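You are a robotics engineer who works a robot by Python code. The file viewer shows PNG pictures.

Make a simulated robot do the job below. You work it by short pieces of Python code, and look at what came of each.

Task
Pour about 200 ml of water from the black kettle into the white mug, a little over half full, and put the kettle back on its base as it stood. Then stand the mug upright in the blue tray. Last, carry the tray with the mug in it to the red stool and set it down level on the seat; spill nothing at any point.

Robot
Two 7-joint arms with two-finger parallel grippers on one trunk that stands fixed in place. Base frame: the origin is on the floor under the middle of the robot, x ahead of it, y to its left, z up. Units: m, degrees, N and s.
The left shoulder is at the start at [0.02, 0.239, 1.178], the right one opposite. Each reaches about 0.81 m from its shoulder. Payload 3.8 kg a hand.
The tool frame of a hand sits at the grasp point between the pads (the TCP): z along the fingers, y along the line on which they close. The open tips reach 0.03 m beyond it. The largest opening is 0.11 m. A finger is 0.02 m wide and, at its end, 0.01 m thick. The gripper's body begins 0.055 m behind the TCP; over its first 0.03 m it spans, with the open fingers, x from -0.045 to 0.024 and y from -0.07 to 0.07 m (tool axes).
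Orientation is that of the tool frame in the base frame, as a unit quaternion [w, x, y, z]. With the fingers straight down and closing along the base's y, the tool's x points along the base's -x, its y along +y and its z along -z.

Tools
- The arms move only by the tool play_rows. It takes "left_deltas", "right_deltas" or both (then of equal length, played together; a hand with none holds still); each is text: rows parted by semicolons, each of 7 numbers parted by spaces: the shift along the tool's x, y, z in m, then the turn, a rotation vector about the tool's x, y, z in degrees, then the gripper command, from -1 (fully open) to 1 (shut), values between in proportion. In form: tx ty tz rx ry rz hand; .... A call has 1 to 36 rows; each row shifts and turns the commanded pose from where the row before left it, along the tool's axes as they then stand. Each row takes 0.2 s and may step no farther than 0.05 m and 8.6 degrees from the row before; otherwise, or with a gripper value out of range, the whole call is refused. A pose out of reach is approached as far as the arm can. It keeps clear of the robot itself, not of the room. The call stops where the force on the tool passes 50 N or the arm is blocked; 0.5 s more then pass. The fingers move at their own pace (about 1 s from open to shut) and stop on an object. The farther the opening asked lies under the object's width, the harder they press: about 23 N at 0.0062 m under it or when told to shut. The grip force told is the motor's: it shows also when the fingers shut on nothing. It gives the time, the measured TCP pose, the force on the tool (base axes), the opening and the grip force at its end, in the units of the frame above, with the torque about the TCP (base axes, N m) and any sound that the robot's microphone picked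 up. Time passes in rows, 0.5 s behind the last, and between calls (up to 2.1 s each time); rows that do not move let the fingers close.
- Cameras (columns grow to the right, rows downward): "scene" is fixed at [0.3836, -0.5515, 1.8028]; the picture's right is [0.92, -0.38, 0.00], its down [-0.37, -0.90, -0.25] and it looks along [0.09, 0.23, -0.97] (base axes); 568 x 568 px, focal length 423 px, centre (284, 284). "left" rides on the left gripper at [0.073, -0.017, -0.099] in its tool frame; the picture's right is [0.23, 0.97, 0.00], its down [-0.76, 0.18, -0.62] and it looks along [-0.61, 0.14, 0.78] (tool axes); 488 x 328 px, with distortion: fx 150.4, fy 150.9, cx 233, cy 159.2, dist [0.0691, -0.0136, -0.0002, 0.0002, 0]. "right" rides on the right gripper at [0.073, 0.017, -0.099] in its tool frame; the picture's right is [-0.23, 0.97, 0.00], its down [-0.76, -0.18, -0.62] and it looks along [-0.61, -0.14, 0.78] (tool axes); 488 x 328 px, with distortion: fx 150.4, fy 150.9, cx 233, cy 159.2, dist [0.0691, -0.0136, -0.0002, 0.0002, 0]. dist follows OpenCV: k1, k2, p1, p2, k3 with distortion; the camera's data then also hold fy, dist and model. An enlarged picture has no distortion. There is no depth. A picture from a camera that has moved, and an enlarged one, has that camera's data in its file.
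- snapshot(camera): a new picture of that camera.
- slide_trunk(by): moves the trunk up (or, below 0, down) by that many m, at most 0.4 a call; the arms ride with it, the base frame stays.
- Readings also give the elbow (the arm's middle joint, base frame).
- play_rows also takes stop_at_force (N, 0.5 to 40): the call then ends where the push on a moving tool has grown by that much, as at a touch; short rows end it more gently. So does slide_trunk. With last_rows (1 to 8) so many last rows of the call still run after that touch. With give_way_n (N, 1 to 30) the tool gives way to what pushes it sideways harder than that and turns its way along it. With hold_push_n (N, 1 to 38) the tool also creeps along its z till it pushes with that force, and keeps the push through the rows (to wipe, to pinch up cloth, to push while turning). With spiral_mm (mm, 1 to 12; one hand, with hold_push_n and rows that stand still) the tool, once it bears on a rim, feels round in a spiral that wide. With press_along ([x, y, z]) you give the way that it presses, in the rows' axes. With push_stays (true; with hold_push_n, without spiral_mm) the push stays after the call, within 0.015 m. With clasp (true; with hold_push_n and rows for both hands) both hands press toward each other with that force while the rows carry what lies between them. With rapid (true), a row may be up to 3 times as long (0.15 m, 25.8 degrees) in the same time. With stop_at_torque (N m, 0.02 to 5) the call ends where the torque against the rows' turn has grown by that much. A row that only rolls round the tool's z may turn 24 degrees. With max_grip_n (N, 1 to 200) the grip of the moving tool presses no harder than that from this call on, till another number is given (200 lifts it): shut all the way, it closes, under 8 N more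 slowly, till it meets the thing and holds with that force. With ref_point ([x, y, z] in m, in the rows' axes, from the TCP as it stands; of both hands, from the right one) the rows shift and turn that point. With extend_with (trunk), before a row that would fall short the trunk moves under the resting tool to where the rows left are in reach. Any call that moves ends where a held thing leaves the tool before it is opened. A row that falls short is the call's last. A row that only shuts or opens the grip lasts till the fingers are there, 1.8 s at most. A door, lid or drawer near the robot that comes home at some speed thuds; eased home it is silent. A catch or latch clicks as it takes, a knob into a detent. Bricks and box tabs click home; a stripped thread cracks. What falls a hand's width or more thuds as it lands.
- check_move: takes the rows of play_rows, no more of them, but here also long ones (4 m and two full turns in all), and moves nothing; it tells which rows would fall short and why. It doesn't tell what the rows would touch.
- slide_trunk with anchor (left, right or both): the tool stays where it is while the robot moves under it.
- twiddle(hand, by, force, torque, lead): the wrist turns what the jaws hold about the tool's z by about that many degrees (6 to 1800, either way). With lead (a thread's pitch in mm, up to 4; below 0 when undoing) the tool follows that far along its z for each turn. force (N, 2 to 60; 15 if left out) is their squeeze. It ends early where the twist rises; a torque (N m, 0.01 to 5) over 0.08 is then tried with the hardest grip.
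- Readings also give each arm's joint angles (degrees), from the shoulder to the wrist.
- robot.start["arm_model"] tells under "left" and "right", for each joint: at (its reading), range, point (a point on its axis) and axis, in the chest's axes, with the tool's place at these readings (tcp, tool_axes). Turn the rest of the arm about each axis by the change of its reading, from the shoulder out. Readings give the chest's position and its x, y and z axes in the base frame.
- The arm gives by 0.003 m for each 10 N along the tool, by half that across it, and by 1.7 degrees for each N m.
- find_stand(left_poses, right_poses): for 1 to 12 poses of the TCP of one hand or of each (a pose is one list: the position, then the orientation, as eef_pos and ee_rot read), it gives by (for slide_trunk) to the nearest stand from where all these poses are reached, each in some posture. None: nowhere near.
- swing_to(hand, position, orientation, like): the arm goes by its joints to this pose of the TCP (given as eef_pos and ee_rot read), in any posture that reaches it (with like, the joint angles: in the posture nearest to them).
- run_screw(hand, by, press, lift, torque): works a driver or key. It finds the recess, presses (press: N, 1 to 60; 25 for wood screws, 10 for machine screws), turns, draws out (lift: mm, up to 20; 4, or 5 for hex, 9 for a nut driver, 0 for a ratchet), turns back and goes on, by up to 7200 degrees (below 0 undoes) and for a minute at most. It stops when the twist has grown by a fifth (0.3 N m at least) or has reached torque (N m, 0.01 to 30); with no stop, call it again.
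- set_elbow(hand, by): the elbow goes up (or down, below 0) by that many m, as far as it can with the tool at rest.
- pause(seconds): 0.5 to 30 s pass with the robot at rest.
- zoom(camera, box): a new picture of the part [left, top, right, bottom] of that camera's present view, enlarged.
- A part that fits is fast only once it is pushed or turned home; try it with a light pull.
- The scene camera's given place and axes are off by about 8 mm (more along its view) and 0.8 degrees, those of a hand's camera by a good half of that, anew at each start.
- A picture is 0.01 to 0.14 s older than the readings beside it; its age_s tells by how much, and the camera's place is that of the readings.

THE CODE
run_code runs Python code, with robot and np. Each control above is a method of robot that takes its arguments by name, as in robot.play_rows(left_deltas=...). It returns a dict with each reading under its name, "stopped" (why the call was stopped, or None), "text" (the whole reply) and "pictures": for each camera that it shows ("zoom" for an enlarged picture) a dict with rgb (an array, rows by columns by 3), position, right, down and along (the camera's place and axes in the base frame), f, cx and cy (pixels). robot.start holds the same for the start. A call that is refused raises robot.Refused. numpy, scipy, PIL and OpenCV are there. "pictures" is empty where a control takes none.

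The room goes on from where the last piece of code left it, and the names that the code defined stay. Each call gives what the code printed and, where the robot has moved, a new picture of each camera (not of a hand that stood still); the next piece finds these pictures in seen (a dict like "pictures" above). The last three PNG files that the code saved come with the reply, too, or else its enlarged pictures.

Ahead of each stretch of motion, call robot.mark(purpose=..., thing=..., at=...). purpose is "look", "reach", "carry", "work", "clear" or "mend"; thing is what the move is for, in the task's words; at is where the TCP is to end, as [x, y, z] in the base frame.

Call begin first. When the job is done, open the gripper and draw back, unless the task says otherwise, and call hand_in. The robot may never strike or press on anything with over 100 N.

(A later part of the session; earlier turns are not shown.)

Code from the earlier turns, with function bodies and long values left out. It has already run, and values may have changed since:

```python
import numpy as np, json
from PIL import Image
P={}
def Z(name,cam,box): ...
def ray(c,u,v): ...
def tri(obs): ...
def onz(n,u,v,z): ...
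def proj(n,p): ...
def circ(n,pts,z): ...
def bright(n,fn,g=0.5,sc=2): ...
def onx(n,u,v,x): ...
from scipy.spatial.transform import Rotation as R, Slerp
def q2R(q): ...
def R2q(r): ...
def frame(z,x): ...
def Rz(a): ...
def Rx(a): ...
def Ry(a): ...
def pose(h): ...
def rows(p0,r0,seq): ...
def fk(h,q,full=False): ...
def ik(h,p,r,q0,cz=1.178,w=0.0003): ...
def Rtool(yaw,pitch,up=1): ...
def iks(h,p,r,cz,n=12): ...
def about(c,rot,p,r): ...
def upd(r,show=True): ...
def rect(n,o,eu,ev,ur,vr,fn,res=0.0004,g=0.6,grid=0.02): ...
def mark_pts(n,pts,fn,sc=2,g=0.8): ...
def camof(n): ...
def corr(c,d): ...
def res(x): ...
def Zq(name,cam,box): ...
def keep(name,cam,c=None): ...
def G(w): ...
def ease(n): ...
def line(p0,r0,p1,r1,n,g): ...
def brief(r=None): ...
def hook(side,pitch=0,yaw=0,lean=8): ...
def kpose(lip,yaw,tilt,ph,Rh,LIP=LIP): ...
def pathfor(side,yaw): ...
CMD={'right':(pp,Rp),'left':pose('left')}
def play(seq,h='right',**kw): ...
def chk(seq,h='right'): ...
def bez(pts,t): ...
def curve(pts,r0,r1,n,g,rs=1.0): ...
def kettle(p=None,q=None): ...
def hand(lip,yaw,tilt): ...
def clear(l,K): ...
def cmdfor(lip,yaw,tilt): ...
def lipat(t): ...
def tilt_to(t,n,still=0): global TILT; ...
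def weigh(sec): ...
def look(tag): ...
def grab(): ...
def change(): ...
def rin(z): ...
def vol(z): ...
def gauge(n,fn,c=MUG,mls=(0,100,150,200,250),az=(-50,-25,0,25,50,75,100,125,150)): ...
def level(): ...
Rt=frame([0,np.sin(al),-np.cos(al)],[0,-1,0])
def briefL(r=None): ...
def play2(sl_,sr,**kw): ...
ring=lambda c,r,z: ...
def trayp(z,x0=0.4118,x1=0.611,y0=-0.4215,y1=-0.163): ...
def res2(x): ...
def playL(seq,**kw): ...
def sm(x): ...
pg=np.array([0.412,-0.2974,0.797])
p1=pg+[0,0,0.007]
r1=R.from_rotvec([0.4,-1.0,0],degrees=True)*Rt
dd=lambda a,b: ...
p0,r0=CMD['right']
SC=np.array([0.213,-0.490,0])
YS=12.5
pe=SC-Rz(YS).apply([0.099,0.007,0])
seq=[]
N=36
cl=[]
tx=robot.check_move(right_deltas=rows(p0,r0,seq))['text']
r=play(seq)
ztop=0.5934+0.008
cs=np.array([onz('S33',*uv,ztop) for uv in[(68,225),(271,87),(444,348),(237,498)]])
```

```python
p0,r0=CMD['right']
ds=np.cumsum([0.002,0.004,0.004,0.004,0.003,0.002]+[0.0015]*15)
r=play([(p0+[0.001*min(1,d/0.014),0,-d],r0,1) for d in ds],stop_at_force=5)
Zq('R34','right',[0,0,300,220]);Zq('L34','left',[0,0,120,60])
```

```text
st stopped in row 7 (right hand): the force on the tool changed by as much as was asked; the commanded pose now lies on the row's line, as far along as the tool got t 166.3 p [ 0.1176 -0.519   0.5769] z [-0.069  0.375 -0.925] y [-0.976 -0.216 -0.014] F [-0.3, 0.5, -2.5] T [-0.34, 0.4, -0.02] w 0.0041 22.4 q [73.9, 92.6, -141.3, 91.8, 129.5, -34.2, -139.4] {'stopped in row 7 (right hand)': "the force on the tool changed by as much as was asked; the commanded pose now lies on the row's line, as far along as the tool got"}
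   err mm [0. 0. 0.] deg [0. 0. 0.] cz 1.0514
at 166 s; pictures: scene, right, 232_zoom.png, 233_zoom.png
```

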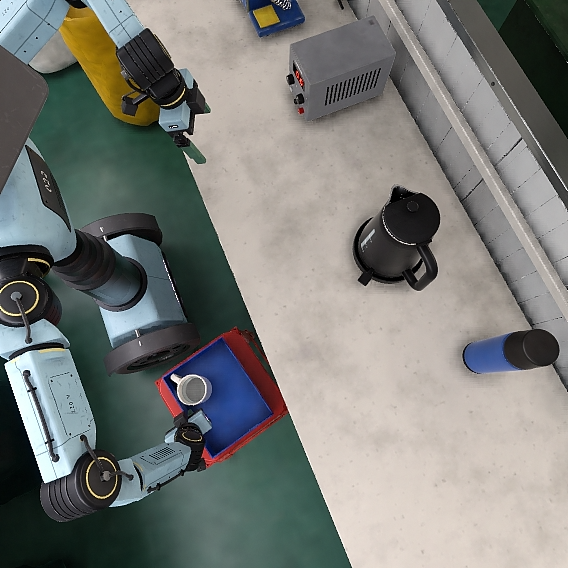

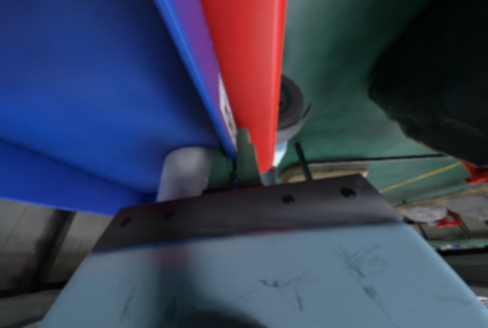

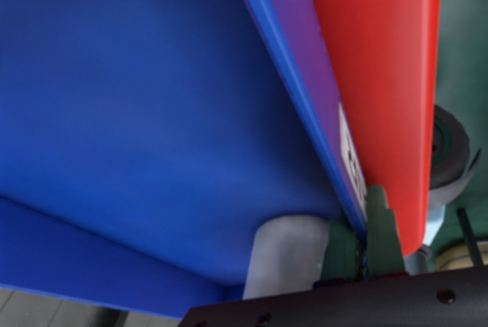

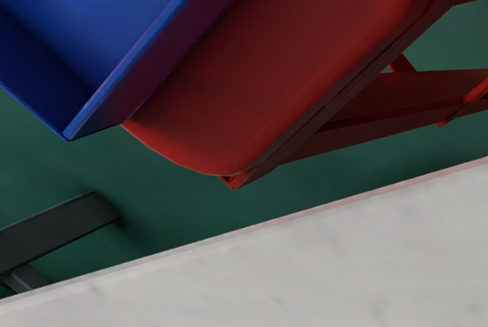

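```python
p0=pose('right')[0];CMD['right']=(p0,r0);Rf=Rz(YS)*Rt
pb_=p0+[0,0,-0.037];p1,_=about(pb_,Rf*r0.inv(),p0,r0);p1=p1+[0,0,-0.0005]
r=play(line(p0,r0,p1,Rf,4,1)+[(p1,Rf,1)]*3)
```

```text
st None t 167.8 p [ 0.1191 -0.5173  0.5771] z [-0.077  0.374 -0.924] y [-0.977 -0.215 -0.006] F [-0.4, -0.6, -2.6] T [-0.37, 0.32, -0.03] w 0.0041 22.9 q [73.8, 92.3, -141.1, 91.8, 129.0, -34.5, -138.5] {'left_mean force': [-0.47, 0.27, -0.4], 'right_mean force': [0.21, -1.09, -1.49]}
   err mm [0.9 1.3 0.7] deg [ 0.5  -0.21 -0.06] cz 1.0514
at 168 s; pictures: scene
```

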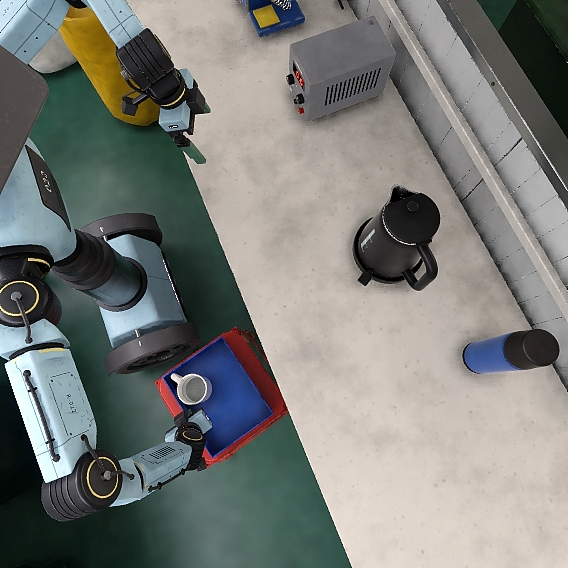

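```python
p0,r0=CMD['right'];p1,r1=about(p0+[0,0,-0.037],R.from_rotvec([-0.6,0.6,0],degrees=True),p0,r0);p1=p1+[0,0,-0.0004]
r=play(line(p0,r0,p1,r1,3,1)+[(p1,r1,1)]*3)
```

```text
st None t 169.1 p [ 0.119  -0.5169  0.5776] z [-0.081  0.372 -0.925] y [-0.977 -0.213 -0.001] F [-0.3, -0.2, -4.1] T [0.04, 0.09, -0.07] w 0.0041 23.4 q [73.7, 92.5, -140.7, 92.2, 127.9, -34.5, -137.4] {'left_mean force': [0.2, -0.33, -0.02], 'right_mean force': [0.33, -0.33, -4.64]}
   err mm [0.4 1.3 1.6] deg [ 0.99 -0.56 -0.18] cz 1.0514
at 169 s; pictures: scene
```

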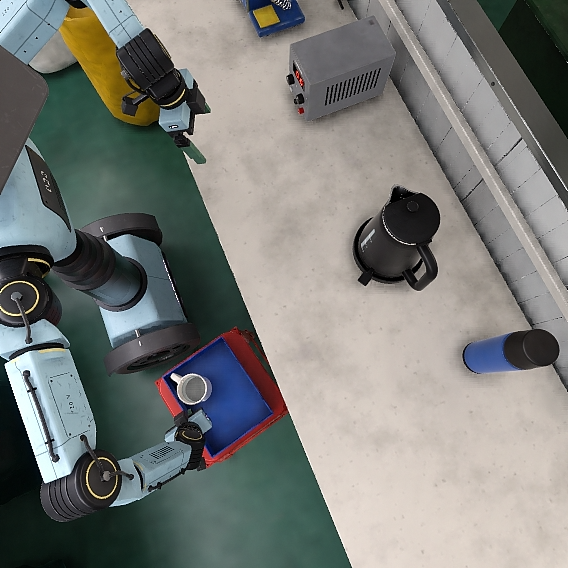

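```python
p0,r0=CMD['right'];p1=p0+[0,0,-0.0008];p2=p1-r0.apply([0,0,0.19])
robot.mark(purpose='clear',thing='blue tray',at=p2.round(4).tolist())
r=play([(p1,r0,1),(p1,r0,G(0.019))])
assert r['right_width']>0.015
seq=[(p,q,G(0.019) if p[2]-p1[2]<0.10 else -1) for p,q,g in line(p1,r0,p2,r0,12,0)]
tx=robot.check_move(right_deltas=rows(p1,r0,seq))['text'];print(tx);assert 'every row' in tx
r=play(seq)
Zq('S35','scene',[140,310,310,480]);Zq('R35','right',[0,0,360,240]);Zq('S36','scene',[220,100,470,350])
```

```text
st None t 169.8 p [ 0.1178 -0.5173  0.575 ] z [-0.092  0.356 -0.93 ] y [-0.976 -0.216  0.013] F [0.4, -1.2, 1.7] T [0.0, 0.0, -0.06] w 0.0187 0.0 q [73.4, 92.1, -140.4, 92.6, 125.6, -34.0, -134.8] {}
   err mm [-0.8  0.9 -0.2] deg [ 0.01  0.06 -0.03] cz 1.0514
every row is in reach
st None t 173.1 p [ 0.137  -0.5856  0.7512] z [-0.093  0.351 -0.932] y [-0.976 -0.215  0.017] F [0.1, -0.6, 0.3] T [-0.02, -0.01, 0.0] w 0.1101 0.1 q [65.7, 113.4, -99.9, 98.0, 115.0, -69.9, -128.9] {}
   err mm [ 1.2  0.3 -0.7] deg [-0.34  0.2  -0.08] cz 1.0512
at 173 s; pictures: scene, right, 242_zoom.png, 243_zoom.png, 244_zoom.png
```

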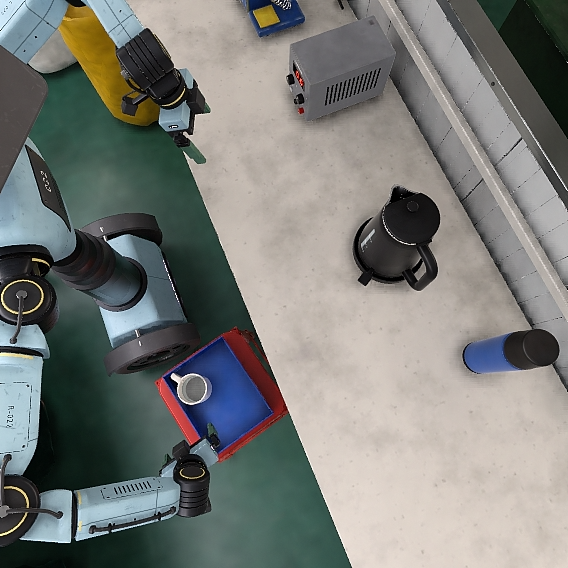

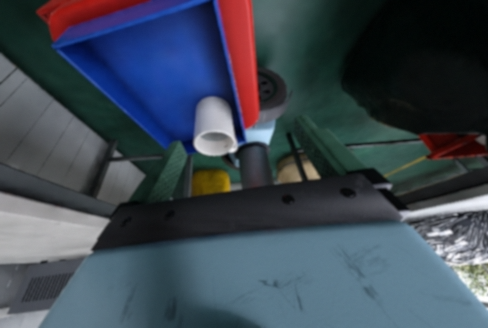

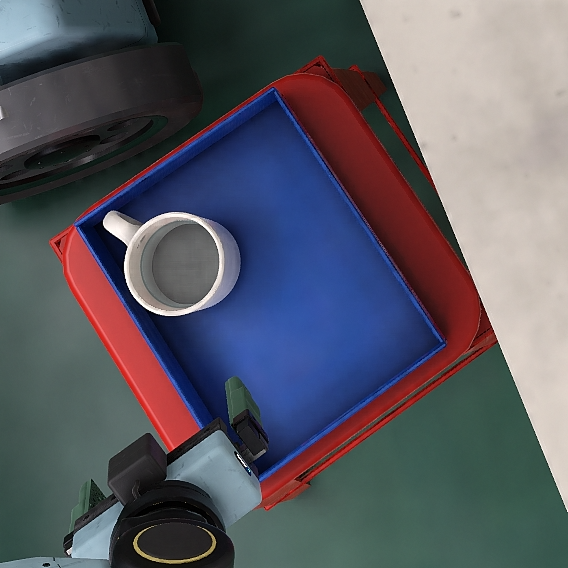

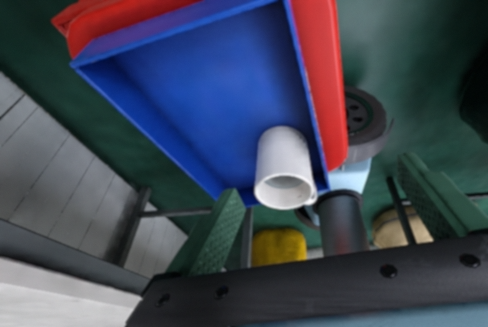

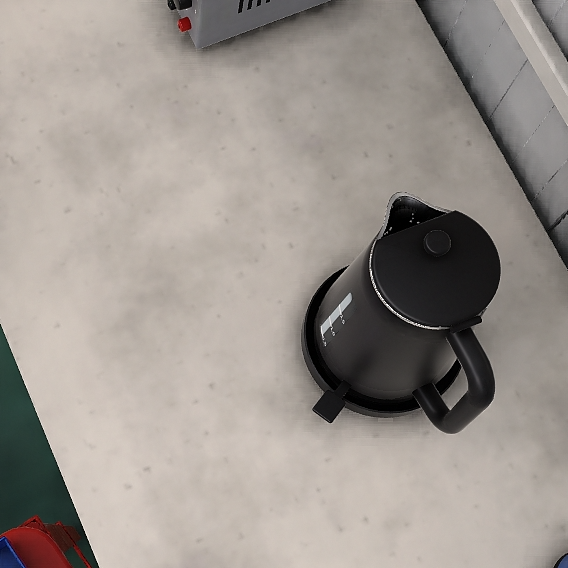

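Request:
hand_in()

```text
Handed in.
```

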